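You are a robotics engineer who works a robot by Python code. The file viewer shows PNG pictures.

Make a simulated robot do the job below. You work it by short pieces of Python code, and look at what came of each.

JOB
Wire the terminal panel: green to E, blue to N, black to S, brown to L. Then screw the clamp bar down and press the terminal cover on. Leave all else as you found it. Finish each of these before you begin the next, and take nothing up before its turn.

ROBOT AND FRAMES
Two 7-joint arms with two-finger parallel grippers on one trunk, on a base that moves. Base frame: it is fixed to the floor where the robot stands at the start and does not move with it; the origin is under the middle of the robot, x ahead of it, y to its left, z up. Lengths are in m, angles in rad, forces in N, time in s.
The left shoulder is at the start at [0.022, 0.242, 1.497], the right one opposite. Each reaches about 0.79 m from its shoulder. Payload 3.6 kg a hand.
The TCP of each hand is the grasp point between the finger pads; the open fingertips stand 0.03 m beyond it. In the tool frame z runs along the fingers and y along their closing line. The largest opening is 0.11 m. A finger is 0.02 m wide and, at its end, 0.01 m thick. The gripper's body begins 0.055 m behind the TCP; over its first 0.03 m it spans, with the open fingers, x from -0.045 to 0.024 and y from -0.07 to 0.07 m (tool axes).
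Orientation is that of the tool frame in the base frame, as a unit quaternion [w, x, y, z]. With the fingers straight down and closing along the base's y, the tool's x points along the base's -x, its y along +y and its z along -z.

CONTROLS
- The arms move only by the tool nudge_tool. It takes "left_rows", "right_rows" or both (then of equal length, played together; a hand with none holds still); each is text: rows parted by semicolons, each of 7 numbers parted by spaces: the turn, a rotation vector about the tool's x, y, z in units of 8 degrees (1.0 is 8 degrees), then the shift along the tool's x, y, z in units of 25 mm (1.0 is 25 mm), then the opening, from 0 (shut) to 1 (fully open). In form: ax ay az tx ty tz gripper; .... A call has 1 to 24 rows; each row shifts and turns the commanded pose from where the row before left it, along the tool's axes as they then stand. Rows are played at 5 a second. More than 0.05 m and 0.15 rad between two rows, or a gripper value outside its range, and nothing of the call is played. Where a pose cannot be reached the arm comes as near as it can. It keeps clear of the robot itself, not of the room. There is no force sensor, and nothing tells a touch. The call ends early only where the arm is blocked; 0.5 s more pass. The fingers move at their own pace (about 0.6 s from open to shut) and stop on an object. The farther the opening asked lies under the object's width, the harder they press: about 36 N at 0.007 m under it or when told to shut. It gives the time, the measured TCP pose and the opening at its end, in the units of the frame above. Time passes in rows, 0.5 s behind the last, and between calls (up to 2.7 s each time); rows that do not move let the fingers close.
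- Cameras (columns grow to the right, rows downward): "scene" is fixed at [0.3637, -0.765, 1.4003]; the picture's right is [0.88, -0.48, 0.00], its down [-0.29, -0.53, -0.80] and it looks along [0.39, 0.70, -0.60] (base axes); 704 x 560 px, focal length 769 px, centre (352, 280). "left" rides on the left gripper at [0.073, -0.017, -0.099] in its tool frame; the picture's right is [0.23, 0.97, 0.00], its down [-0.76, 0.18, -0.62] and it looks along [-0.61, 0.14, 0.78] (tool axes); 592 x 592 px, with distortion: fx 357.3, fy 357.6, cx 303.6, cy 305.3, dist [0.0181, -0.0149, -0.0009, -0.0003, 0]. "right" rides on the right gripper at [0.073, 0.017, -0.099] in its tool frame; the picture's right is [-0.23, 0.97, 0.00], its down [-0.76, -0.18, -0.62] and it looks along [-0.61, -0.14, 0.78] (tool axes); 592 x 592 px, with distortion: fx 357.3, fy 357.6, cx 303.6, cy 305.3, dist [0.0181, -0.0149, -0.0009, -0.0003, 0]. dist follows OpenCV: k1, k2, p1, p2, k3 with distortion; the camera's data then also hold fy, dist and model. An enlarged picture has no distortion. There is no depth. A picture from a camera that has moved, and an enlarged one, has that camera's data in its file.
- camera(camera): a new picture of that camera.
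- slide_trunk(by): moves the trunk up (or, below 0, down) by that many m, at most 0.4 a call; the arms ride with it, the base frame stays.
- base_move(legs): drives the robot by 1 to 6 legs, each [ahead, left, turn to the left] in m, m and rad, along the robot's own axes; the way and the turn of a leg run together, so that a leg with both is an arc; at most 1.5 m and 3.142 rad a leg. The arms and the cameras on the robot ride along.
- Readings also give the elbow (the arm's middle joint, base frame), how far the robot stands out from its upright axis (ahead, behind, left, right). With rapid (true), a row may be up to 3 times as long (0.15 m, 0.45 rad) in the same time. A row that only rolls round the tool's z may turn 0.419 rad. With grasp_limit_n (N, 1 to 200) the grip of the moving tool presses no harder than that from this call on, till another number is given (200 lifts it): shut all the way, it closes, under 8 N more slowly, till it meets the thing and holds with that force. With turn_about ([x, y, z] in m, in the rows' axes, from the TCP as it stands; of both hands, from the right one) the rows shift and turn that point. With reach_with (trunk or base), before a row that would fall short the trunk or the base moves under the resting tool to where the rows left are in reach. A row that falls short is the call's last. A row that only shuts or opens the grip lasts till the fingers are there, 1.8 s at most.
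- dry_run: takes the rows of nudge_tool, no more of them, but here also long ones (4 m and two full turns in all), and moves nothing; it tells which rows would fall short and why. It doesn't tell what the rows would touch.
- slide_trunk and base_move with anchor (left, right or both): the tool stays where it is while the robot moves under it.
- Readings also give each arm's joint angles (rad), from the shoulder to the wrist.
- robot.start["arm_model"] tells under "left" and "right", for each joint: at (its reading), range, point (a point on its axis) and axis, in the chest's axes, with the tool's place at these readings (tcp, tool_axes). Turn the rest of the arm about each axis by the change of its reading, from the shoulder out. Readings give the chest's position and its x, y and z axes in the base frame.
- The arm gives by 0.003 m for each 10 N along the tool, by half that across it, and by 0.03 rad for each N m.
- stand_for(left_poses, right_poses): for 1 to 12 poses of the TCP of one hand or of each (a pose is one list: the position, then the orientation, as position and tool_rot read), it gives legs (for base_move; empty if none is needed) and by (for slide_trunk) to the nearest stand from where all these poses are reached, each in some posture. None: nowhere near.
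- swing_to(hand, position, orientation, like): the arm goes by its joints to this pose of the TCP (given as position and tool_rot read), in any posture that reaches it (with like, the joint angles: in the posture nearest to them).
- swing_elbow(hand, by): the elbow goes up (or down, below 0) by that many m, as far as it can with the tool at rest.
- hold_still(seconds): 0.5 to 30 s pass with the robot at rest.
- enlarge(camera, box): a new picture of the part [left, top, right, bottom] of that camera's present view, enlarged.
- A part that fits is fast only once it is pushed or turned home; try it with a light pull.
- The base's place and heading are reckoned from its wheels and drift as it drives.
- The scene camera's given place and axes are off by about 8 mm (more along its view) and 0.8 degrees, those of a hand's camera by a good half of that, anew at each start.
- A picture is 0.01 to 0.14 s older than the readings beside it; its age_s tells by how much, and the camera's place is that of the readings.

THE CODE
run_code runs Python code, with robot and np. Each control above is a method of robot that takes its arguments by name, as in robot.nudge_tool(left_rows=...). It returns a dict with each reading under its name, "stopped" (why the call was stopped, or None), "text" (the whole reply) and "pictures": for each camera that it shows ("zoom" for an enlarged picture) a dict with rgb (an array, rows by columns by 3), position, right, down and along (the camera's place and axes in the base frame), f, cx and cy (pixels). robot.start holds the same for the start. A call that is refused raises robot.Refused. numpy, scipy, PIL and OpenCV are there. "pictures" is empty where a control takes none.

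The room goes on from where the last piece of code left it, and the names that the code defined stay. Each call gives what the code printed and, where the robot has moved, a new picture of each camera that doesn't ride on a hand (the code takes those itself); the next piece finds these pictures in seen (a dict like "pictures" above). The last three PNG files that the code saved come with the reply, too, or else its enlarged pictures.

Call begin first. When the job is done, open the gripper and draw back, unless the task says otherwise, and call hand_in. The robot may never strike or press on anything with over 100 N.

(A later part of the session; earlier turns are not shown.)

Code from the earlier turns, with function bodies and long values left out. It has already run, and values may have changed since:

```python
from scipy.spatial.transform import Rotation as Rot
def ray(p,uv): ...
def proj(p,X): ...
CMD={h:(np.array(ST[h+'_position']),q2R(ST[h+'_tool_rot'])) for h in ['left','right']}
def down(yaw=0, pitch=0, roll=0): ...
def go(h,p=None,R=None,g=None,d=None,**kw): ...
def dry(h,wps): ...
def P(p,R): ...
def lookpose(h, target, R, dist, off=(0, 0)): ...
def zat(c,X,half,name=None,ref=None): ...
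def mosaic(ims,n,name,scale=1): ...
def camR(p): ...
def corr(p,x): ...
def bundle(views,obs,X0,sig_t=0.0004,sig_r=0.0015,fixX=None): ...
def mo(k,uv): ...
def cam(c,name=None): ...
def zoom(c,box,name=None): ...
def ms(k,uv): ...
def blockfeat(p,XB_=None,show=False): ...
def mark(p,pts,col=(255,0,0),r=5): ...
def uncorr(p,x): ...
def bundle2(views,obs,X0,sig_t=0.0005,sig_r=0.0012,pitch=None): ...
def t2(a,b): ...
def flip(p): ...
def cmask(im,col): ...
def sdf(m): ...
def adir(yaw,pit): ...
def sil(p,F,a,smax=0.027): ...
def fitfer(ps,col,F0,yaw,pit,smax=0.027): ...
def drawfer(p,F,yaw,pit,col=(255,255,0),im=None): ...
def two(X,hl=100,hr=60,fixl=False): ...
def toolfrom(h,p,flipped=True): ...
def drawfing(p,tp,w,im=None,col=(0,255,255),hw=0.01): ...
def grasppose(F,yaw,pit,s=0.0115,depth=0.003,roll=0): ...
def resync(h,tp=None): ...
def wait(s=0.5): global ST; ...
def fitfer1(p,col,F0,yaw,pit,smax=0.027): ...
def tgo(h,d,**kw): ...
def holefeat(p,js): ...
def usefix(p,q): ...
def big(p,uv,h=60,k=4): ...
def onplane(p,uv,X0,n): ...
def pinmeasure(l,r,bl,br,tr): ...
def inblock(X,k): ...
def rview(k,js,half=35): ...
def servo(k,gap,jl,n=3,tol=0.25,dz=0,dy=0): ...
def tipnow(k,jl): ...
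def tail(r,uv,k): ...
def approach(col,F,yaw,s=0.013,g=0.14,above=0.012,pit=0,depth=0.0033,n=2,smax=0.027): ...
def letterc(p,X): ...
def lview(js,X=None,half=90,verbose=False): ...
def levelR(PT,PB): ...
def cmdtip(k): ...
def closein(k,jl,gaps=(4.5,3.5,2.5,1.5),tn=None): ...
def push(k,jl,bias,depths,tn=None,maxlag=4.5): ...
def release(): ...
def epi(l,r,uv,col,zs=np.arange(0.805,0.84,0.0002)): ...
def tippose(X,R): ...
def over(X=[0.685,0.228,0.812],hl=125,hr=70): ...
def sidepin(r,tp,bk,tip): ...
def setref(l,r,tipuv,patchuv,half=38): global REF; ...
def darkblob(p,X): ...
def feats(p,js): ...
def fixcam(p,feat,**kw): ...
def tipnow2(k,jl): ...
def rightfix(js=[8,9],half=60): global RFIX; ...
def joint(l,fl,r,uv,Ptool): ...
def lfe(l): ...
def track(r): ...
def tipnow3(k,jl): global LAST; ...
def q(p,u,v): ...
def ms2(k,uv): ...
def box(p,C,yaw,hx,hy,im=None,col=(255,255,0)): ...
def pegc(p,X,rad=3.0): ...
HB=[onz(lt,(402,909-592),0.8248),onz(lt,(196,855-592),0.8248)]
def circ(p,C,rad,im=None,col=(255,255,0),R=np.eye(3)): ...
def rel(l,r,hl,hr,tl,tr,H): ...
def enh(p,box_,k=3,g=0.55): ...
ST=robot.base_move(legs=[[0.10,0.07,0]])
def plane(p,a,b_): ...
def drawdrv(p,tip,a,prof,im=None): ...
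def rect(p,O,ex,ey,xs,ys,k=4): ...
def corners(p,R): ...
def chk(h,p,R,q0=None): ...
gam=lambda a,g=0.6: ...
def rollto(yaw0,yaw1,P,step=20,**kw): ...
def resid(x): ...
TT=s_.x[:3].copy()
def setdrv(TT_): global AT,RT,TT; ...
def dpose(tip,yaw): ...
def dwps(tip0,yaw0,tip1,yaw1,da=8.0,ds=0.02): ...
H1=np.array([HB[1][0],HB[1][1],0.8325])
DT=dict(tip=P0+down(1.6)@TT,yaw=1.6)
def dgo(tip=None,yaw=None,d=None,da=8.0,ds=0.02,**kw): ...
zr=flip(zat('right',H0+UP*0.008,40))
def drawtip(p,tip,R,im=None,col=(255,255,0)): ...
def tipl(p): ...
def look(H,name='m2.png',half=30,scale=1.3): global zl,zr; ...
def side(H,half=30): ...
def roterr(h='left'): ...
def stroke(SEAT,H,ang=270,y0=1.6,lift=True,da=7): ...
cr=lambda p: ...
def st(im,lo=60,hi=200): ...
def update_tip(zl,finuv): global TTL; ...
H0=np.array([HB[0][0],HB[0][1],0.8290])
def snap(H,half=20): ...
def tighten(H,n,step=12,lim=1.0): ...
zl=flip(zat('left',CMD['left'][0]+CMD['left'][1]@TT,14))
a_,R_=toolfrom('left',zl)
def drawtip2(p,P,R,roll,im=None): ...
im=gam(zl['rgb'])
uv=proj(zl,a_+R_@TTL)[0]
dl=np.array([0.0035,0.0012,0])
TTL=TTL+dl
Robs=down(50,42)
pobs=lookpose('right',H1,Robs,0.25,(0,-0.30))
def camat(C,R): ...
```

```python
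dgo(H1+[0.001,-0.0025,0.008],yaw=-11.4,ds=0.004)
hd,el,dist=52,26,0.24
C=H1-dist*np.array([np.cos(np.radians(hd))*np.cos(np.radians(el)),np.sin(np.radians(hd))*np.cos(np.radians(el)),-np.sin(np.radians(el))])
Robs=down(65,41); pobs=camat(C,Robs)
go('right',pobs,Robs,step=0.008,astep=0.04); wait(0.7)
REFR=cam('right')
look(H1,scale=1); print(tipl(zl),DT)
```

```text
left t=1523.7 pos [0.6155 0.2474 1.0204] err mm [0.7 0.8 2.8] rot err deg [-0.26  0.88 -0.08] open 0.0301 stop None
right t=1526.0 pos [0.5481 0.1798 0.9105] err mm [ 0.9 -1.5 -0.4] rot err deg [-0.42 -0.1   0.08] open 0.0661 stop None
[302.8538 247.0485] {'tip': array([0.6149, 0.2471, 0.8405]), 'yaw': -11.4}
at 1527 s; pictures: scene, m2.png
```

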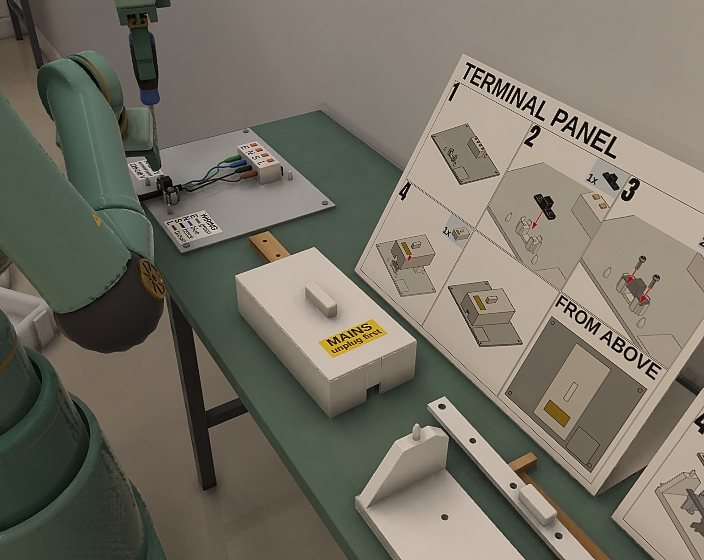

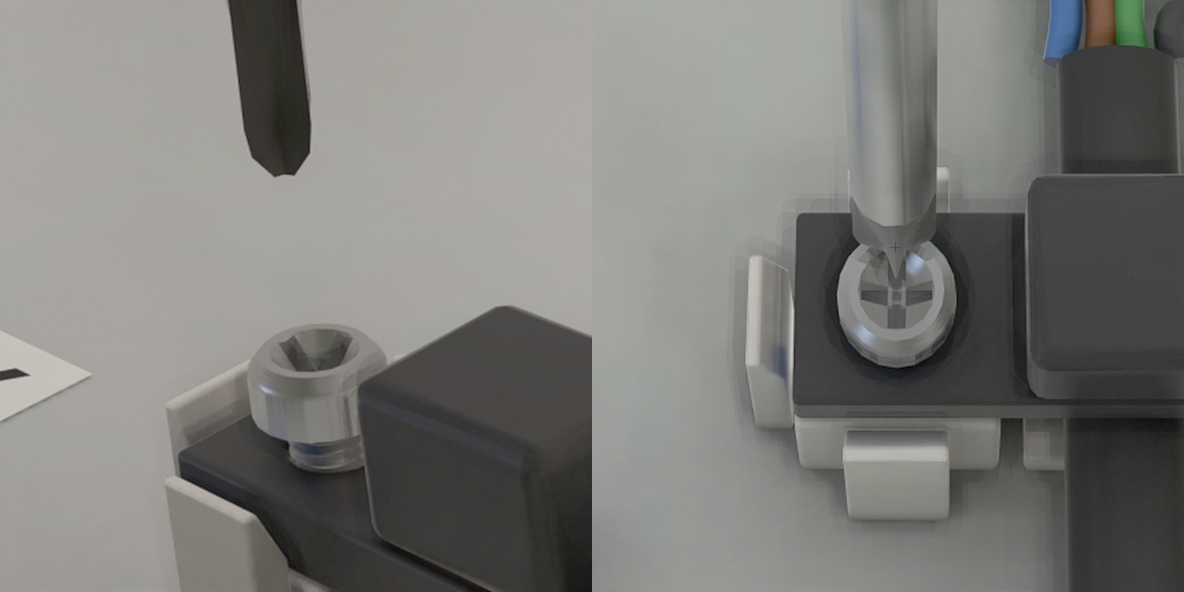

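```python
e,err=rel(zl,zr,(897,289),(316,351),tipl(zl),(285,176),H1); print(e,err)
dgo(d=[-e[0]/1000,-e[1]/1000,-(e[2]-2)/1000],ds=0.002); wait(0.6)
look(H1,scale=1); print(tipl(zl),DT)
```

```text
[-0.41  0.05 12.36] [0.0954 0.0954]
left t=1528.2 pos [0.616  0.2465 1.0108] err mm [ 0.8 -0.1  3.6] rot err deg [-0.41  0.55 -0.08] open 0.0301 stop None
[352.1538 296.4485] {'tip': array([0.6153, 0.2471, 0.8301]), 'yaw': -11.4}
at 1529 s; pictures: scene, m2.png
```

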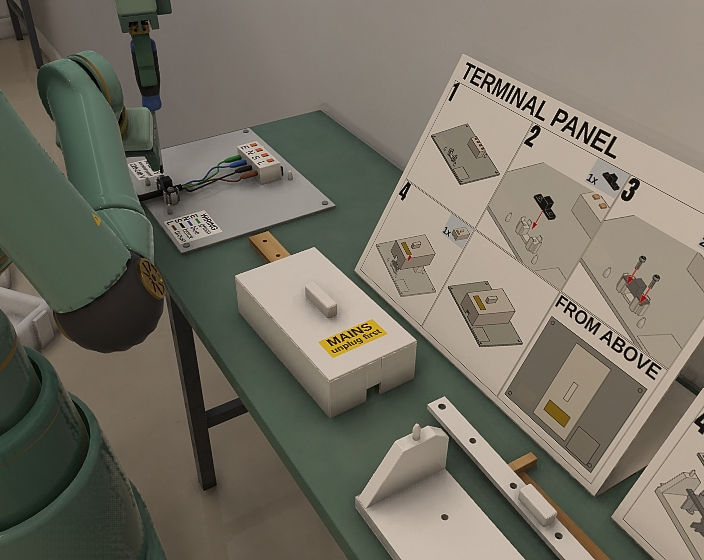

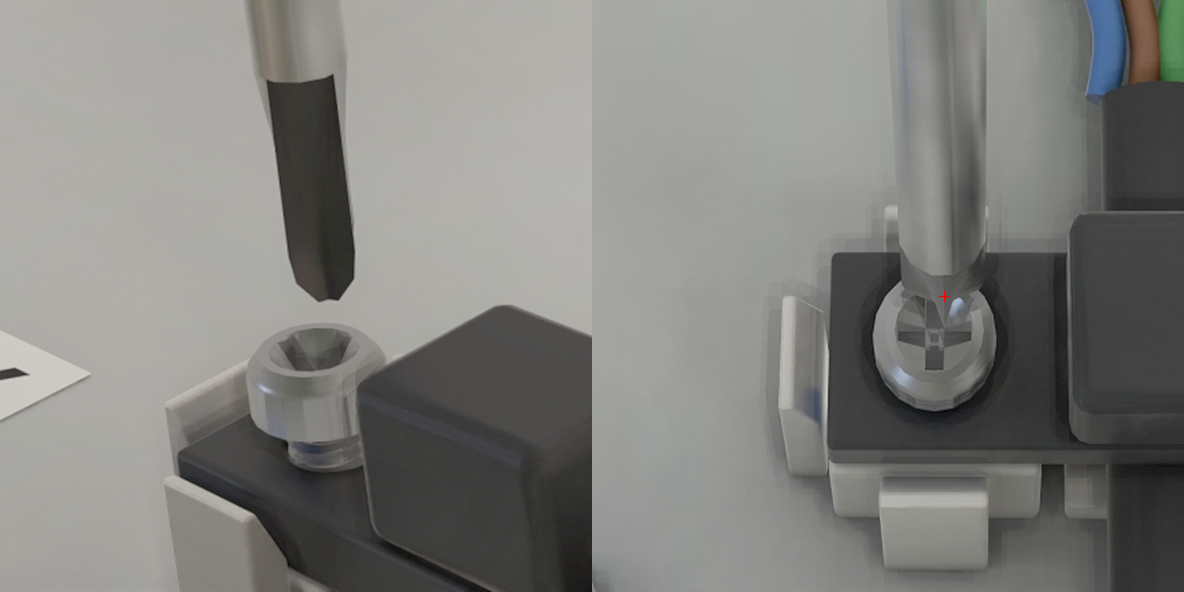

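```python
e,err=rel(zl,zr,(935,331),(316,351),tipl(zl),(326,301),H1); print(e,err)
dgo(d=[-0.8*e[0]/1000,-0.8*e[1]/1000,-(e[2]-0.5)/1000],ds=0.002)
SEAT1=DT['tip']+[0,0,-0.0062]
def stroke(SEAT,H,ang=270,y0=-11.4,da=7):
    dgo(SEAT+[0,0,0.0055],ds=0.002,quiet=True)
    dgo(SEAT,ds=0.0012); wait(0.5)
    out=[gam(side(H)['rgb'])]
    dz=-0.0008*ang/360
    ok=dgo(yaw=y0-ang,d=[0,0,dz],da=da); SEAT[2]+=dz
    out.append(gam(side(H)['rgb']))
    if not ok: mosaic(out,2,'m2.png'); return
    dgo(d=[0,0,0.0095],ds=0.003,quiet=True)
    dgo(yaw=y0,da=8.2); wait(0.5)
    look(H); out+=[gam(zr['rgb']),mark(gam(zl['rgb']),tipl(zl)[None],(255,0,0),5)]
    mosaic(out,2,'m2.png'); print(tipl(zl)+592,DT)
stroke(SEAT1,H1)
```

```text
[ 1.3  -0.49  3.24] [0.2689 0.2689]
left t=1529.3 pos [0.6144 0.2485 1.0092] err mm [0.3 1.5 4.7] rot err deg [-0.41  0.55 -0.08] open 0.0301 stop None
left t=1530.9 pos [0.6138 0.2484 1.0048] err mm [-0.3  1.4  6.5] rot err deg [-0.42  0.43 -0.08] open 0.0301 stop None
left t=1539.9 pos [0.6151 0.2484 1.0045] err mm [0.4 1.  6.8] rot err deg [-0.37  0.32  0.12] open 0.0299 stop None
left t=1548.2 pos [0.6135 0.2498 1.012 ] err mm [-0.6  2.8  4.8] rot err deg [-0.2   0.41  0.15] open 0.0299 stop None
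[884.9538 858.8485] {'tip': array([0.6142, 0.2475, 0.8301]), 'yaw': -11.4}
at 1549 s; pictures: scene, m2.png
```

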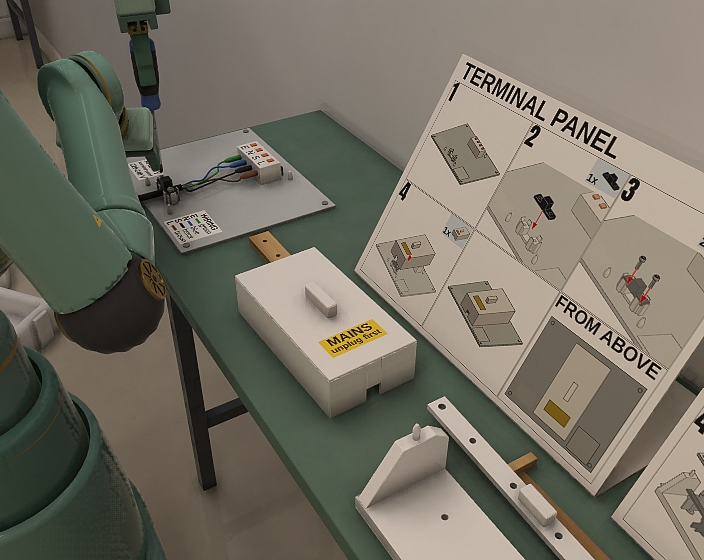

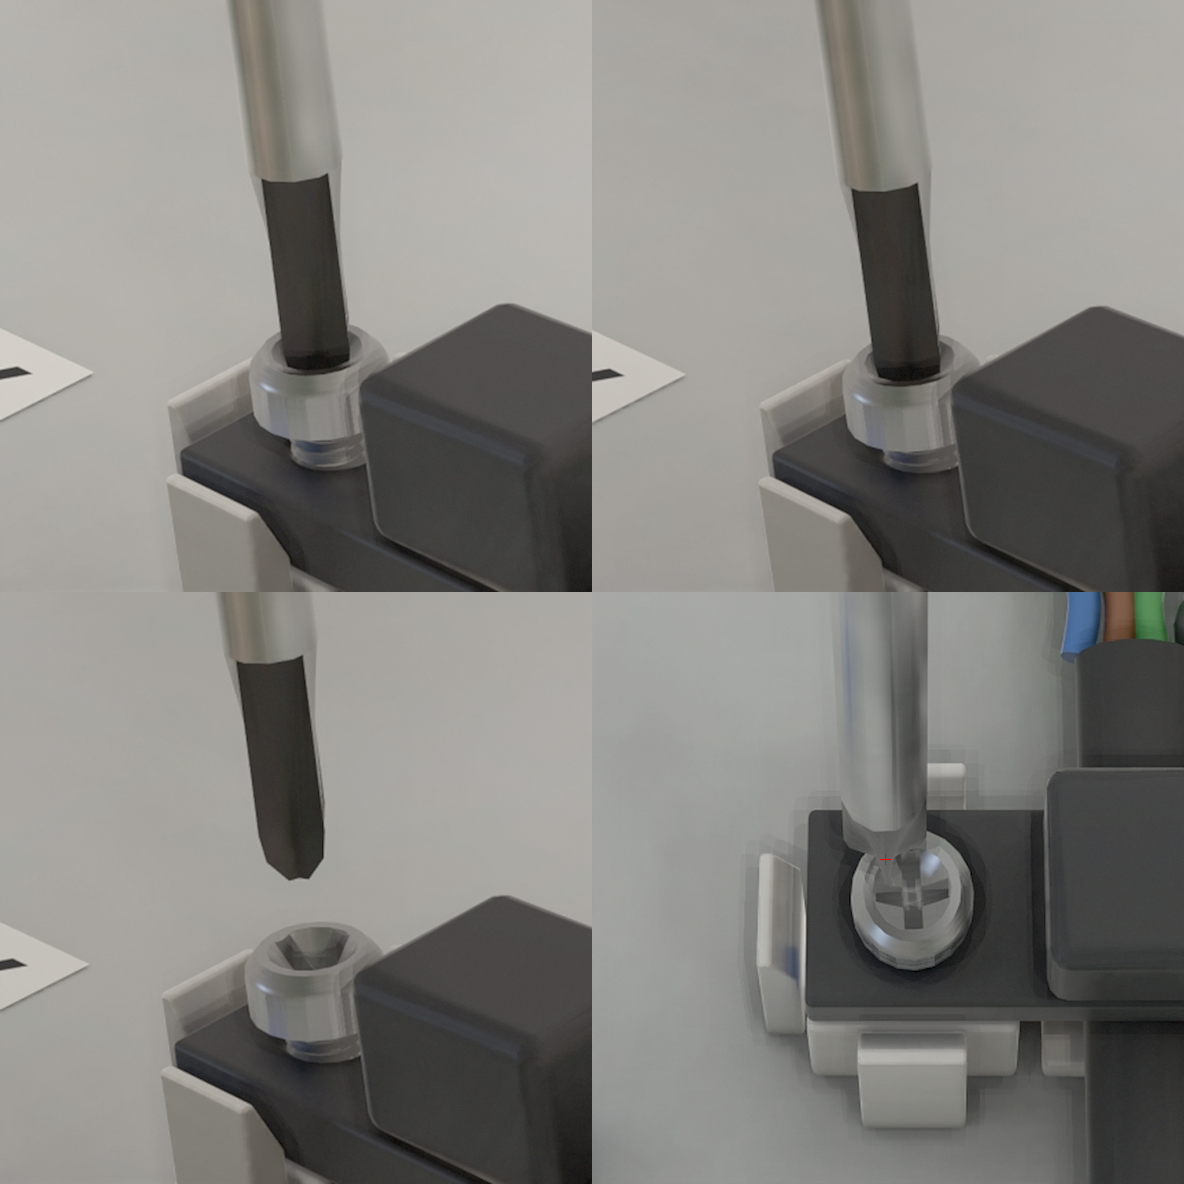

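```python
def corr_seat(SEAT,H,hl,hr,tr,tl=None,k=0.8):
    e,err=rel(zl,zr,hl,hr,tipl(zl) if tl is None else tl,tr,H); print(e,err)
    SEAT[:2]=DT['tip'][:2]-k*e[:2]/1000
    SEAT[2]=DT['tip'][2]-e[2]/1000-0.006
corr_seat(SEAT1,H1,(912,889),(314,949),(299,879))
stroke(SEAT1,H1)
```

```text
[1.   1.94 3.86] [0.0522 0.0522]
left t=1550.9 pos [0.613  0.2479 1.005 ] err mm [-0.3  2.5  7.7] rot err deg [-0.19  0.41 -0.08] open 0.0298 stop None
left t=1560.1 pos [0.6143 0.247  1.0046] err mm [0.4 1.2 7.9] rot err deg [-0.3   0.23  0.12] open 0.0297 stop None
left t=1568.7 pos [0.6141 0.2466 1.012 ] err mm [0.8 1.2 5.8] rot err deg [-0.53  0.45 -0.2 ] open 0.0297 stop None
[914.5538 917.1485] {'tip': array([0.6134, 0.2459, 0.8291]), 'yaw': -11.4}
at 1569 s; pictures: scene, m2.png
```

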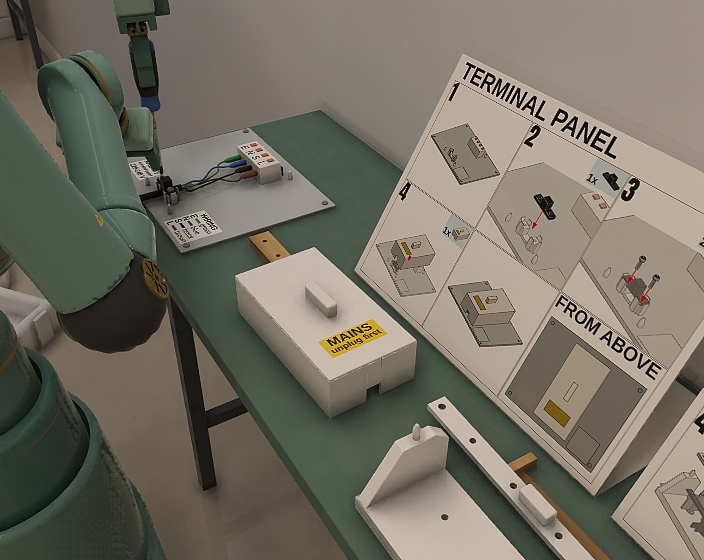

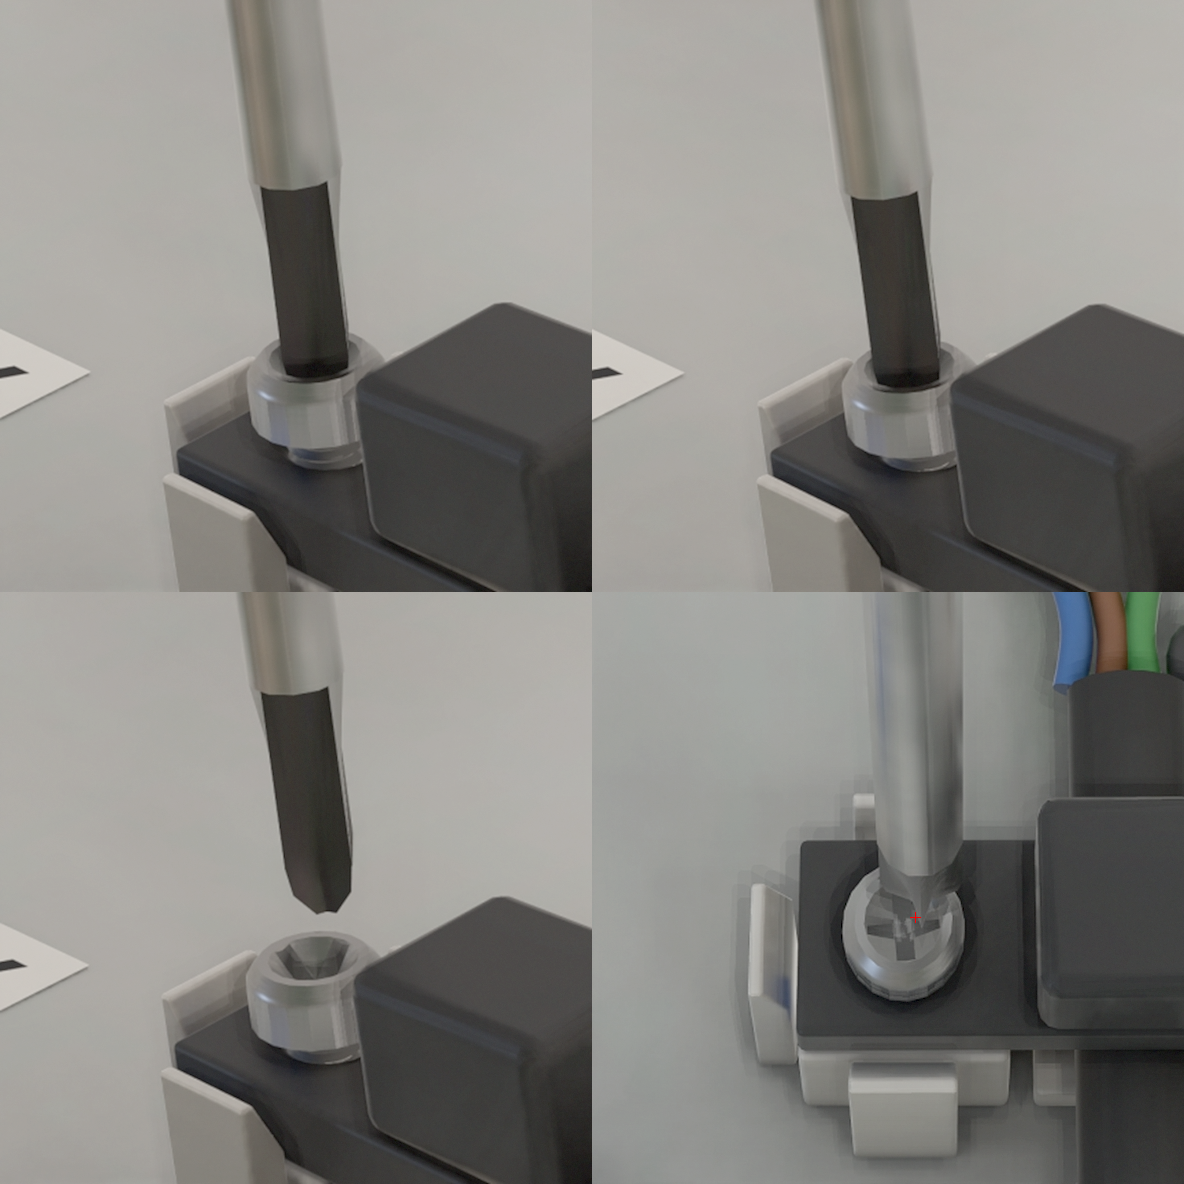

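```python
def update_tip(zl,finuv,off=(-1,-32)):
    global TTL
    a_,R_=toolfrom('left',zl); uv=np.array(finuv,float)%592+off
    o_,d_=ray(zl,uv); ot=R_.T@(o_-a_); dt=R_.T@d_; P=ot+dt*(0.1767-ot[2])/dt[2]
    dl=P-TTL; TTL=P; print('shift mm',(dl*1000).round(2))
    setdrv(TT+[dl[0],dl[1],0]); print('TT',TT*1000)
    DT['tip']=CMD['left'][0]+CMD['left'][1]@TT
update_tip(zl,(923,922))
corr_seat(SEAT1,H1,(903,920),(315,958),(328,912))
stroke(SEAT1,H1,y0=-9)
```

```text
shift mm [-1.94 -0.09  0.  ]
TT [  2.5627  -2.1893 177.    ]
[ 0.94 -1.23  3.35] [0.2868 0.2868]
left t=1571.2 pos [0.6162 0.2482 1.0034] err mm [1.7 2.3 6.5] rot err deg [-0.39  0.49  0.04] open 0.0297 stop None
left t=1580.2 pos [0.6165 0.2483 1.003 ] err mm [1.4 1.9 6.7] rot err deg [-0.11  0.75 -0.08] open 0.0297 stop None
left t=1588.8 pos [0.6138 0.2482 1.0108] err mm [-0.7  2.3  5. ] rot err deg [-0.17  0.68 -0.29] open 0.0295 stop None
[902.3 861.3] {'tip': array([0.6146, 0.2464, 0.8287]), 'yaw': -9}
at 1589 s; pictures: scene, m2.png
```

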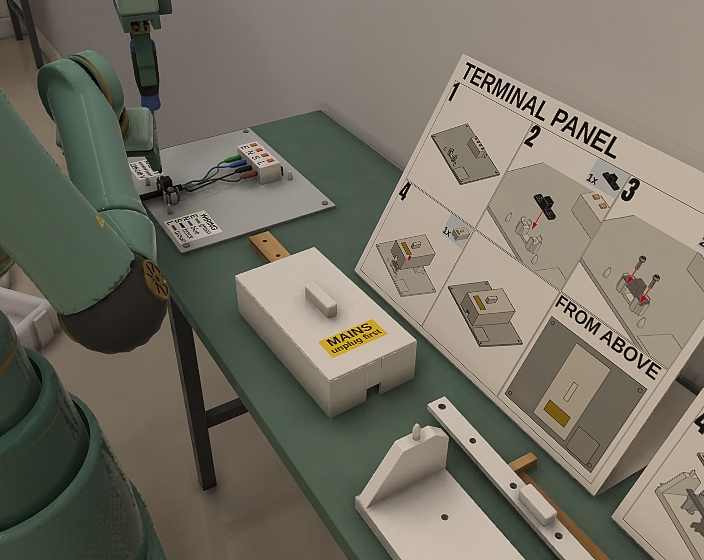

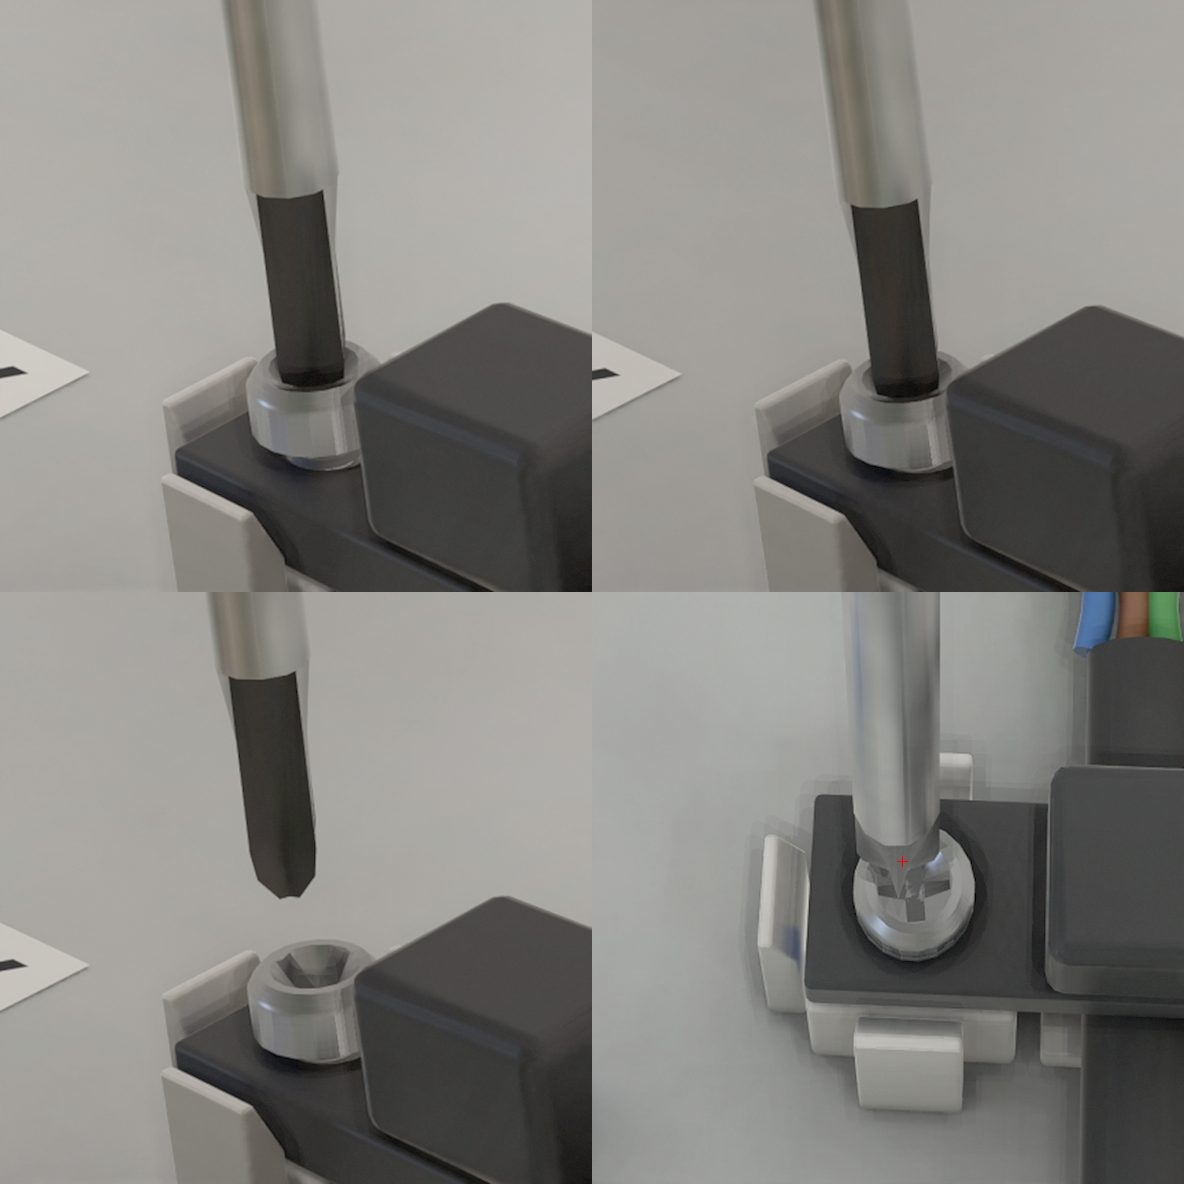

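```python
update_tip(zl,(899,899),off=(3,-32))
corr_seat(SEAT1,H1,(914,882),(316,967),(289,897))
dgo(yaw=0,quiet=True)
stroke(SEAT1,H1,y0=0)
```

```text
shift mm [ 0.39 -0.07 -0.  ]
TT [  2.9508  -2.2604 177.    ]
[-0.46  0.91  4.86] [0.1897 0.1897]
left t=1592.0 pos [0.6159 0.247  1.0038] err mm [1.4 1.8 8.9] rot err deg [0.02 0.73 0.01] open 0.0295 stop None
left t=1601.1 pos [0.6176 0.248  1.0023] err mm [2.6 2.3 8. ] rot err deg [0.18 0.73 0.  ] open 0.0294 stop None
left t=1609.6 pos [0.6171 0.2479 1.0099] err mm [2.6 2.7 6.1] rot err deg [-0.32  0.61 -0.11] open 0.0292 stop None
[892.1 876.8] {'tip': array([0.6145, 0.2457, 0.8268]), 'yaw': 0}
at 1610 s; pictures: scene, m2.png
```

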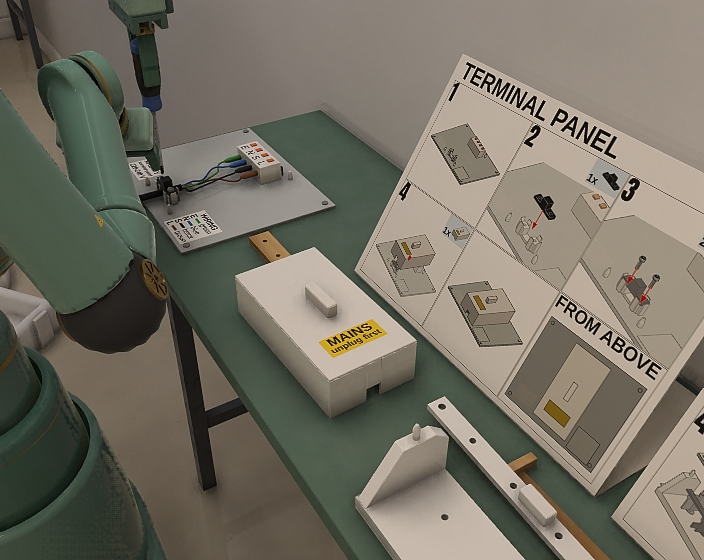

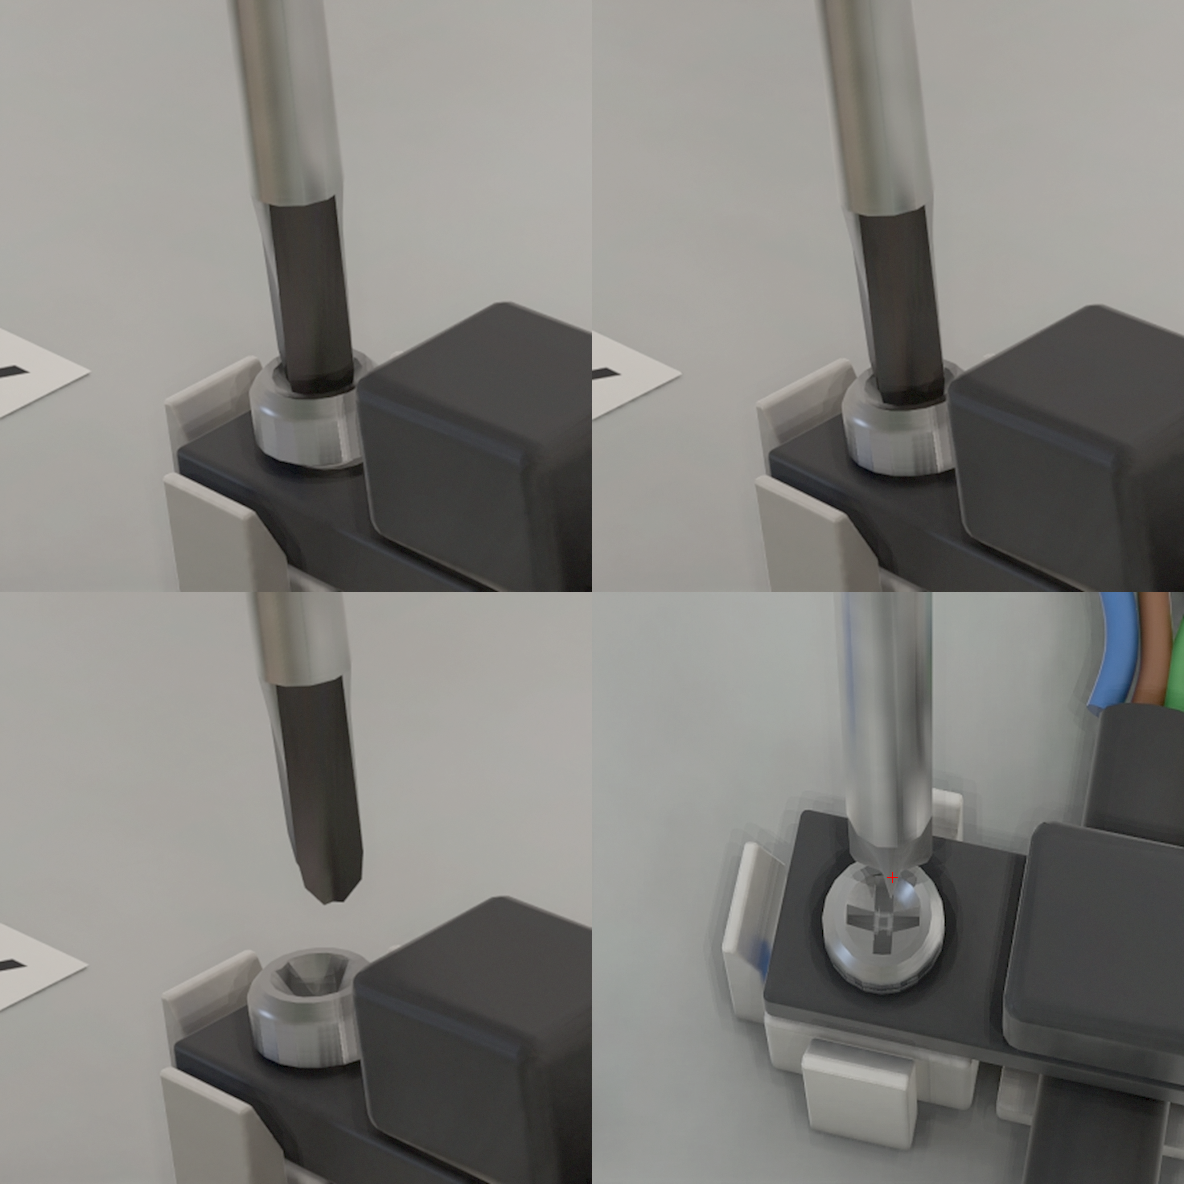

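```python
update_tip(zl,(890,900),off=(1,-32))
corr_seat(SEAT1,H1,(883,914),(316,975),(336,903))
stroke(SEAT1,H1,y0=0)
```

```text
shift mm [-0.57  0.22  0.  ]
TT [  2.3779  -2.0388 177.    ]
[ 2.19 -0.18  4.18] [0.0495 0.0495]
left t=1612.5 pos [0.6143 0.2465 1.0031] err mm [0.9 0.9 9.5] rot err deg [ 0.21  0.43 -0.22] open 0.0292 stop None
left t=1621.6 pos [0.6155 0.2491 1.0029] err mm [1.6 3.  9.9] rot err deg [-0.2   0.39  0.33] open 0.0292 stop None
left t=1630.0 pos [0.6154 0.2481 1.0093] err mm [2.  2.5 6.8] rot err deg [-0.25  0.2  -0.11] open 0.0292 stop None
[920.6 858.2] {'tip': array([0.6134, 0.2461, 0.8255]), 'yaw': 0}
at 1631 s; pictures: scene, m2.png
```

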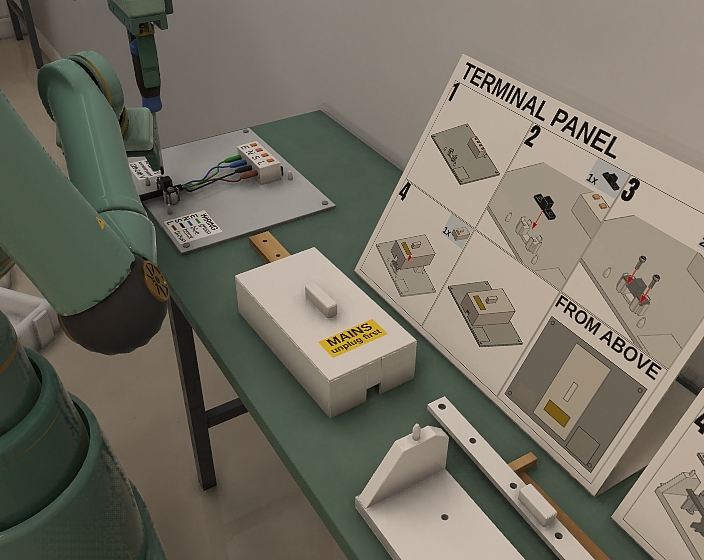

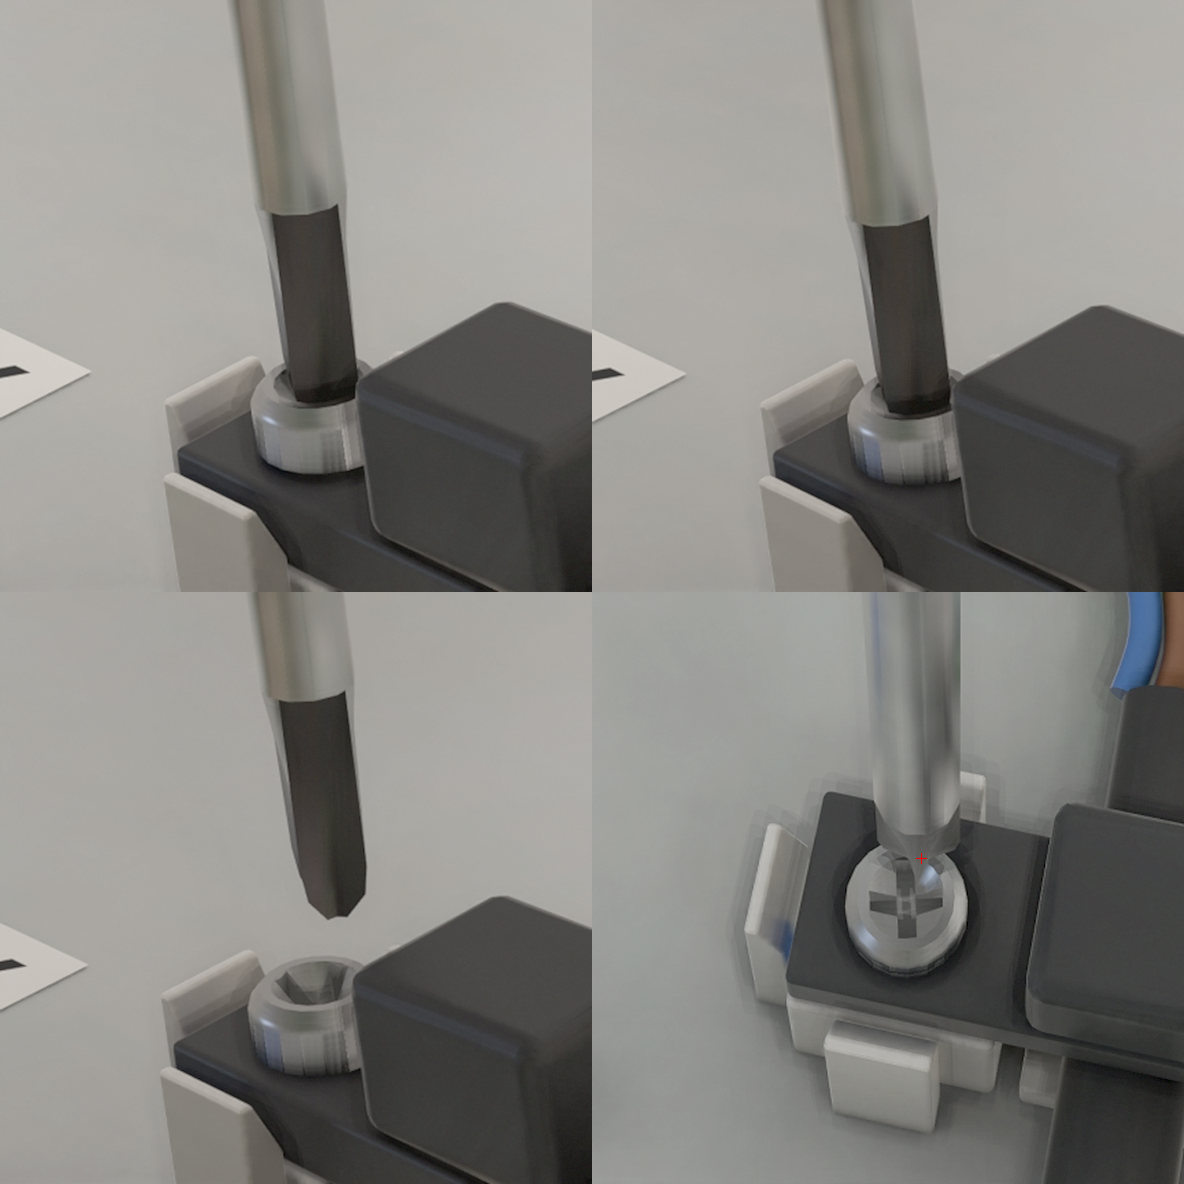

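```python
corr_seat(SEAT1,H1,(907,898),(317,984),(339,917))
SEAT1[2]-=0.001
dgo(SEAT1+[0,0,0.0065],ds=0.002,quiet=True)
dgo(SEAT1,ds=0.0012); wait(0.5)
H1=np.array([HB[1][0],HB[1][1],0.8290])
LOG=[]; snap(H1)
tighten(H1,9,step=20,lim=1.1)
ims=[st(gam(x[1]['rgb']),40,220) for x in LOG]
if LOG[-1][2][2]<1.1:
    dgo(d=[0,0,0.0105],ds=0.003,quiet=True); dgo(yaw=0,da=8.2); wait(0.5)
    look(H1); mosaic([ims[0],ims[-1],gam(zr['rgb']),mark(gam(zl['rgb']),tipl(zl)[None],(255,0,0),5)],2,'m2.png'); print(tipl(zl)+592,DT)
else: mosaic(ims,4,'m2.png',scale=0.75)
```

```text
[ 1.89 -0.67  4.11] [0.0681 0.0681]
left t=1632.8 pos [0.6126 0.2479 1.0014] err mm [ 0.8  1.8 10. ] rot err deg [-0.48  0.2  -0.23] open 0.0291 stop None
-20 [-0.31  0.15  0.19] [ 0.7  1.6 10.7] 0.0291
-40 [-0.08  0.61  0.01] [ 1.6  1.2 10.7] 0.0291
-60 [0.01 0.44 0.41] [ 1.4  1.2 10.7] 0.0291
-80 [0.07 0.65 0.3 ] [ 1.6  1.5 10.6] 0.0291
-100 [0.15 0.5  0.02] [ 1.1  1.2 10.6] 0.0291
-120 [0.25 0.38 0.25] [ 0.4  2.1 11.2] 0.0291
-140 [0.39 0.28 0.13] [ 2.1  0.7 11. ] 0.0291
-160 [0.22 0.23 0.28] [ 1.8  3.  11.2] 0.0291
-180 [0.36 0.38 0.22] [ 2.6  1.2 10.8] 0.0291
left t=1656.8 pos [0.6134 0.2478 1.0082] err mm [1.6 1.7 6.3] rot err deg [-0.36  0.66  0.  ] open 0.0291 stop None
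[891.  906.7] {'tip': array([0.6118, 0.2466, 0.8249]), 'yaw': 0}
at 1657 s; pictures: scene, m2.png
```

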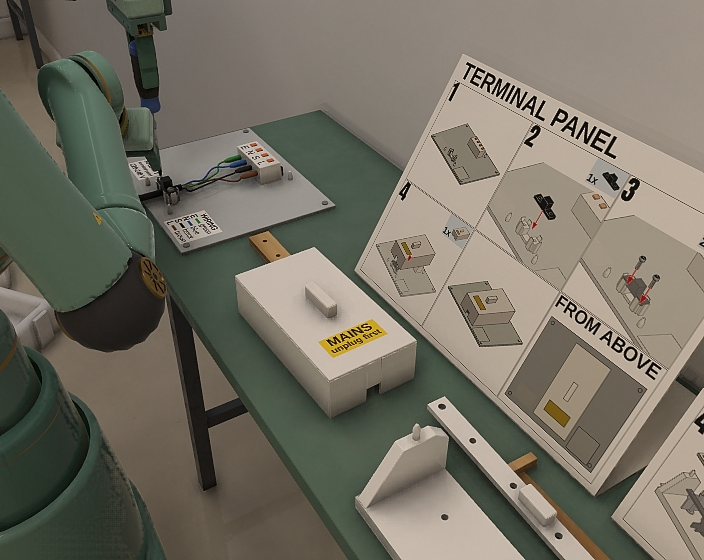

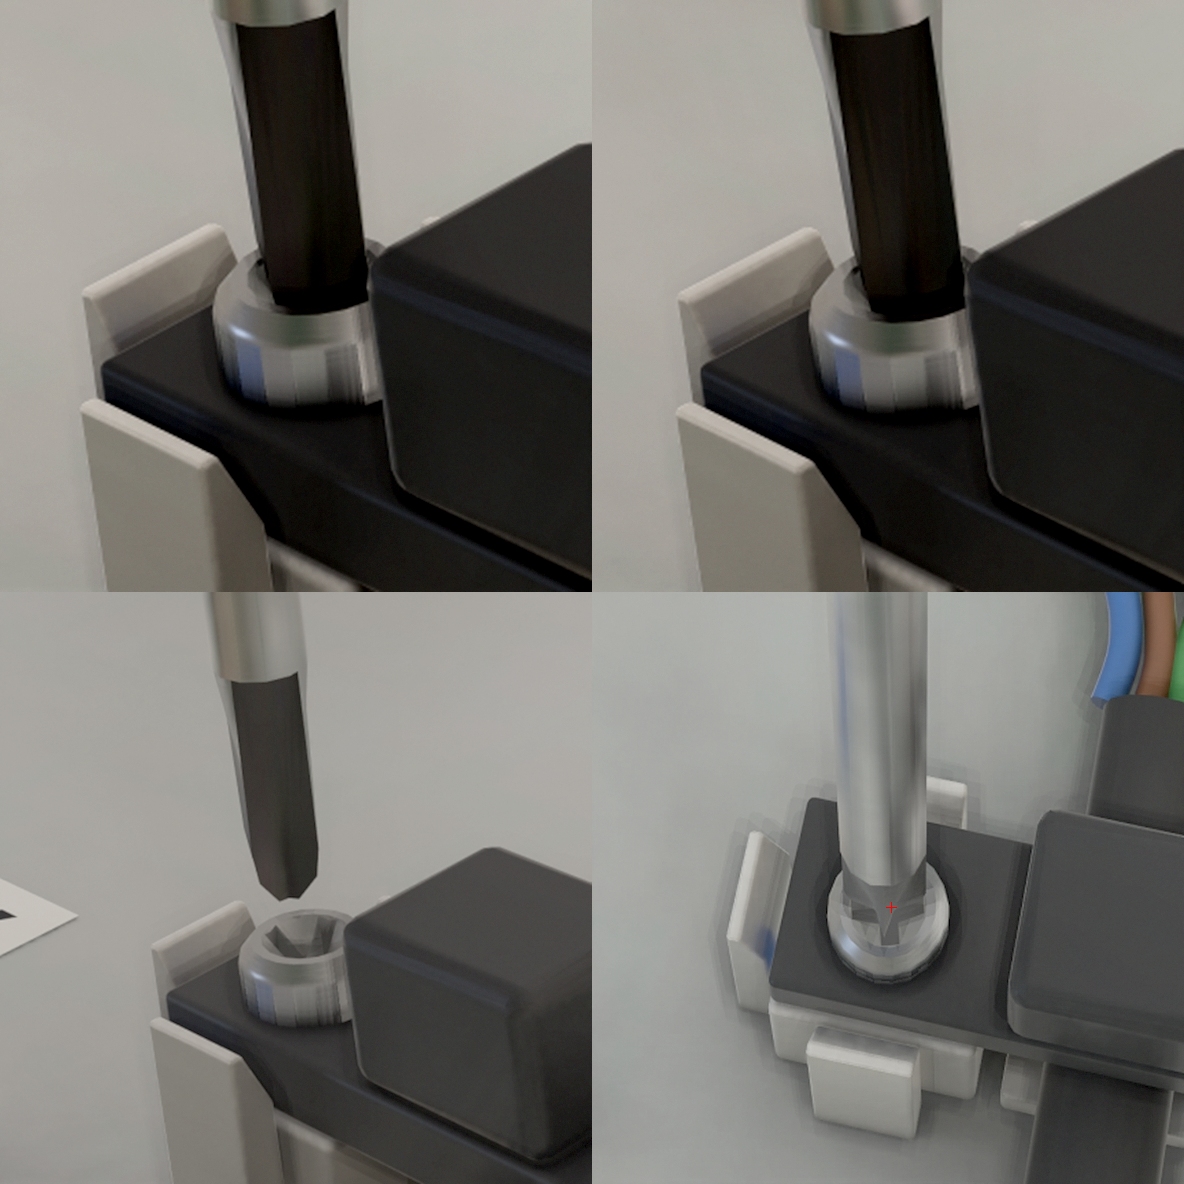

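```python
update_tip(zl,(886,937),off=(4,-32))
corr_seat(SEAT1,H1,(888,905),(306,935),(289,900))
SEAT1[2]-=0.0012
dgo(yaw=11,quiet=True)
dgo(SEAT1+[0,0,0.0067],ds=0.002,quiet=True)
dgo(SEAT1,ds=0.0012); wait(0.5)
LOG=[]; snap(H1)
tighten(H1,5,step=16,lim=1.1)
if LOG[-1][2][2]<1.1: tighten(H1,12,step=7,lim=1.7)
ims=[st(gam(x[1]['rgb']),40,220) for x in LOG]
mosaic([ims[0]]+ims[-7:],4,'m2.png',scale=0.75)
```

```text
shift mm [-0.1  0.1  0. ]
TT [  2.2804  -1.9395 177.    ]
[-0.92 -0.26  3.01] [0.2089 0.2089]
left t=1660.1 pos [0.6124 0.2474 1.0012] err mm [-0.4  1.   9.5] rot err deg [-0.06  0.08 -0.09] open 0.0291 stop None
-5 [-0.17  0.32  0.53] [ 1.   1.  10.4] 0.0291
-21 [-0.11  0.43  0.72] [ 0.3  0.3 11.6] 0.0291
-37 [-0.05  0.41  0.64] [ 1.6  0.7 10.7] 0.0291
-53 [-0.05  0.51  0.69] [ 2.1  0.9 10.7] 0.0291
-69 [0.08 0.53 0.6 ] [ 0.4  1.2 10.4] 0.0291
-76 [0.06 0.73 0.79] [ 0.2  0.1 10.9] 0.0291
-83 [-0.17  0.67  0.7 ] [ 0.2  1.4 10.3] 0.0291
-90 [0.   0.71 0.81] [ 0.2  1.  10.3] 0.0291
-97 [0.11 0.99 0.67] [ 1.5  0.3 10.5] 0.0291
-104 [0.26 0.67 0.92] [ 1.2  0.2 10.7] 0.0291
-111 [0.42 0.66 0.95] [ 1.4  1.  10.6] 0.0291
-118 [0.23 0.56 1.08] [1.1 2.5 9.8] 0.0291
-125 [0.54 0.73 0.79] [1.5 2.  9.8] 0.0291
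-132 [0.08 0.93 2.56] [1.2 2.1 9.7] 0.029
at 1680 s; pictures: scene, m2.png
```

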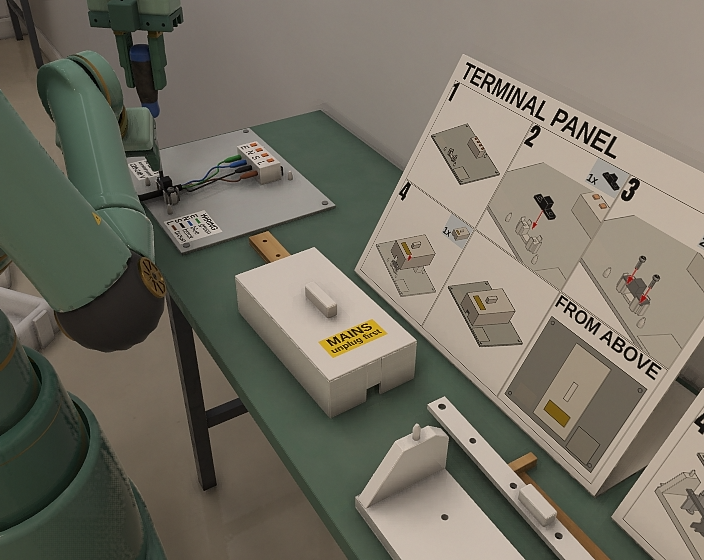

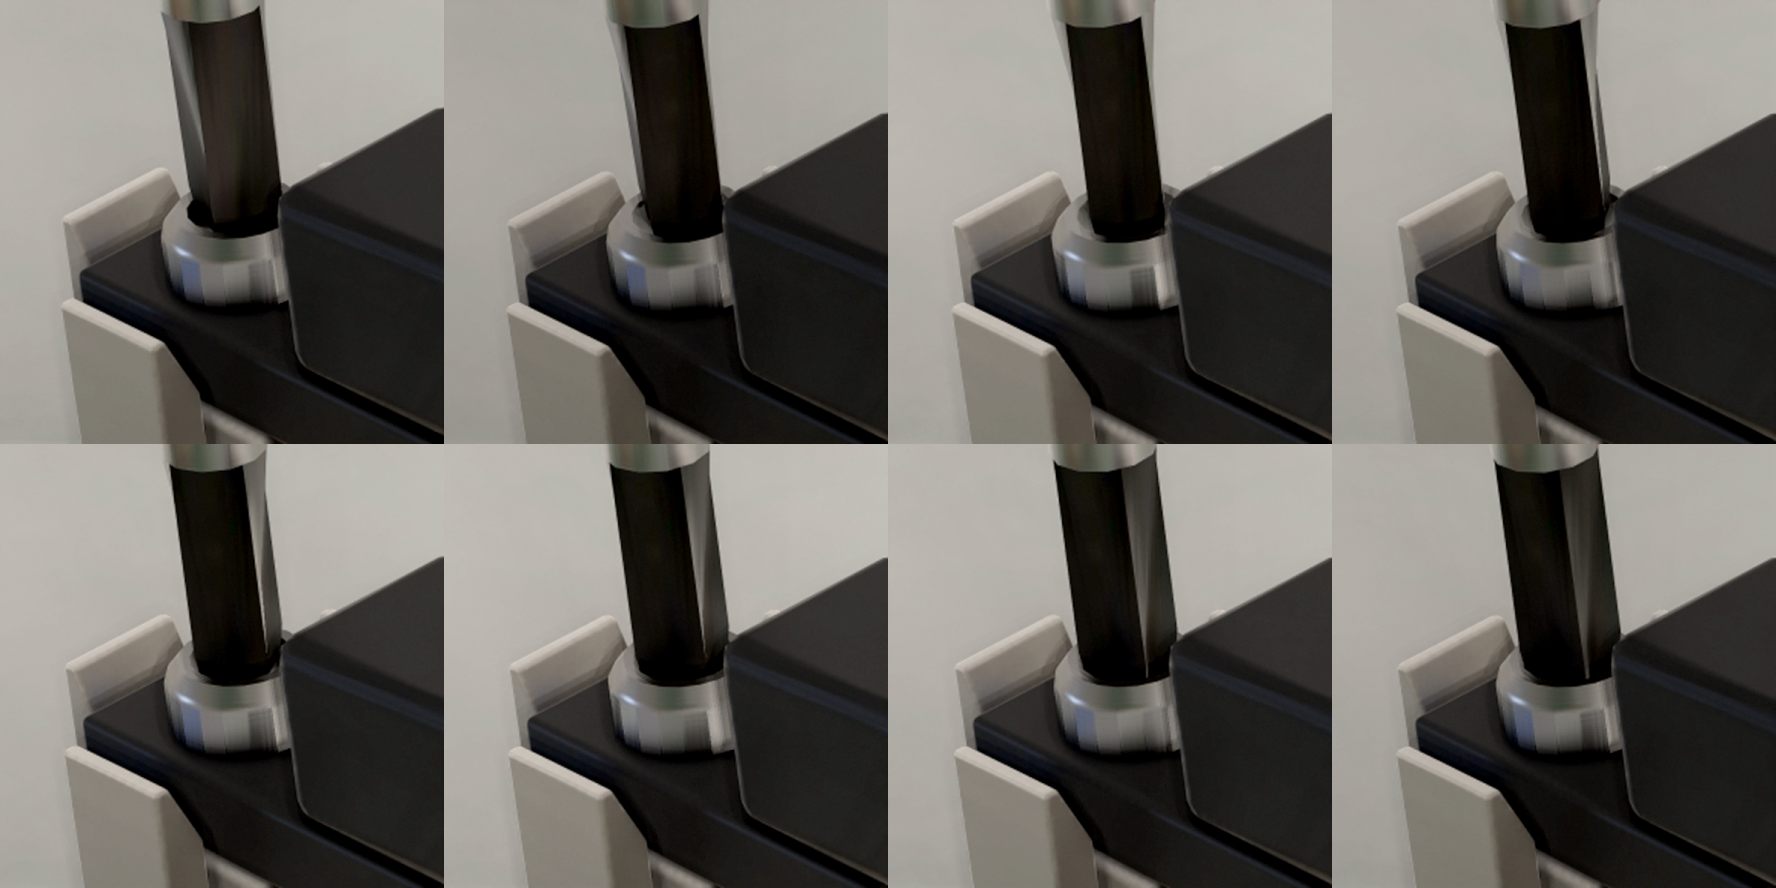

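```python
tighten(H1,1,step=3,lim=1.7)
dgo(yaw=DT['yaw']+6,da=3); wait(0.5); print(roterr().round(2),ST['left_opening']); snap(H1)
dgo(d=[0,0,0.012],ds=0.002)
dgo(d=[0,0,0.025],ds=0.005)
dgo(yaw=0,da=8); wait(0.5)
Hm=(H0+H1)/2
zr=flip(zat('right',Hm,55)); zl=flip(zat('left',Hm,40))
mosaic([st(gam(LOG[-3][1]['rgb']),40,220),st(gam(LOG[-2][1]['rgb']),40,220),gam(zr['rgb']),gam(zl['rgb'])],2,'m2.png')
```

```text
-135 [-0.04  0.96  2.43] [ 1.3  0.5 10.8] 0.03
left t=1681.9 pos [0.6144 0.2484 1.0014] err mm [2.1 1.2 9.7] rot err deg [-0.25  0.79 -0.18] open 0.03 stop None
[-0.3   0.89 -0.08] 0.03
left t=1683.9 pos [0.6139 0.2472 1.0103] err mm [ 1.6 -0.   6.6] rot err deg [-0.36  0.48 -0.08] open 0.0299 stop None
left t=1685.2 pos [0.6145 0.2487 1.0363] err mm [2.2 1.5 7.6] rot err deg [-0.36  0.48 -0.08] open 0.0299 stop None
left t=1689.1 pos [0.6156 0.2467 1.0361] err mm [2.9 0.3 7.4] rot err deg [-0.45  0.28  0.11] open 0.0299 stop None
at 1690 s; pictures: scene, m2.png
```

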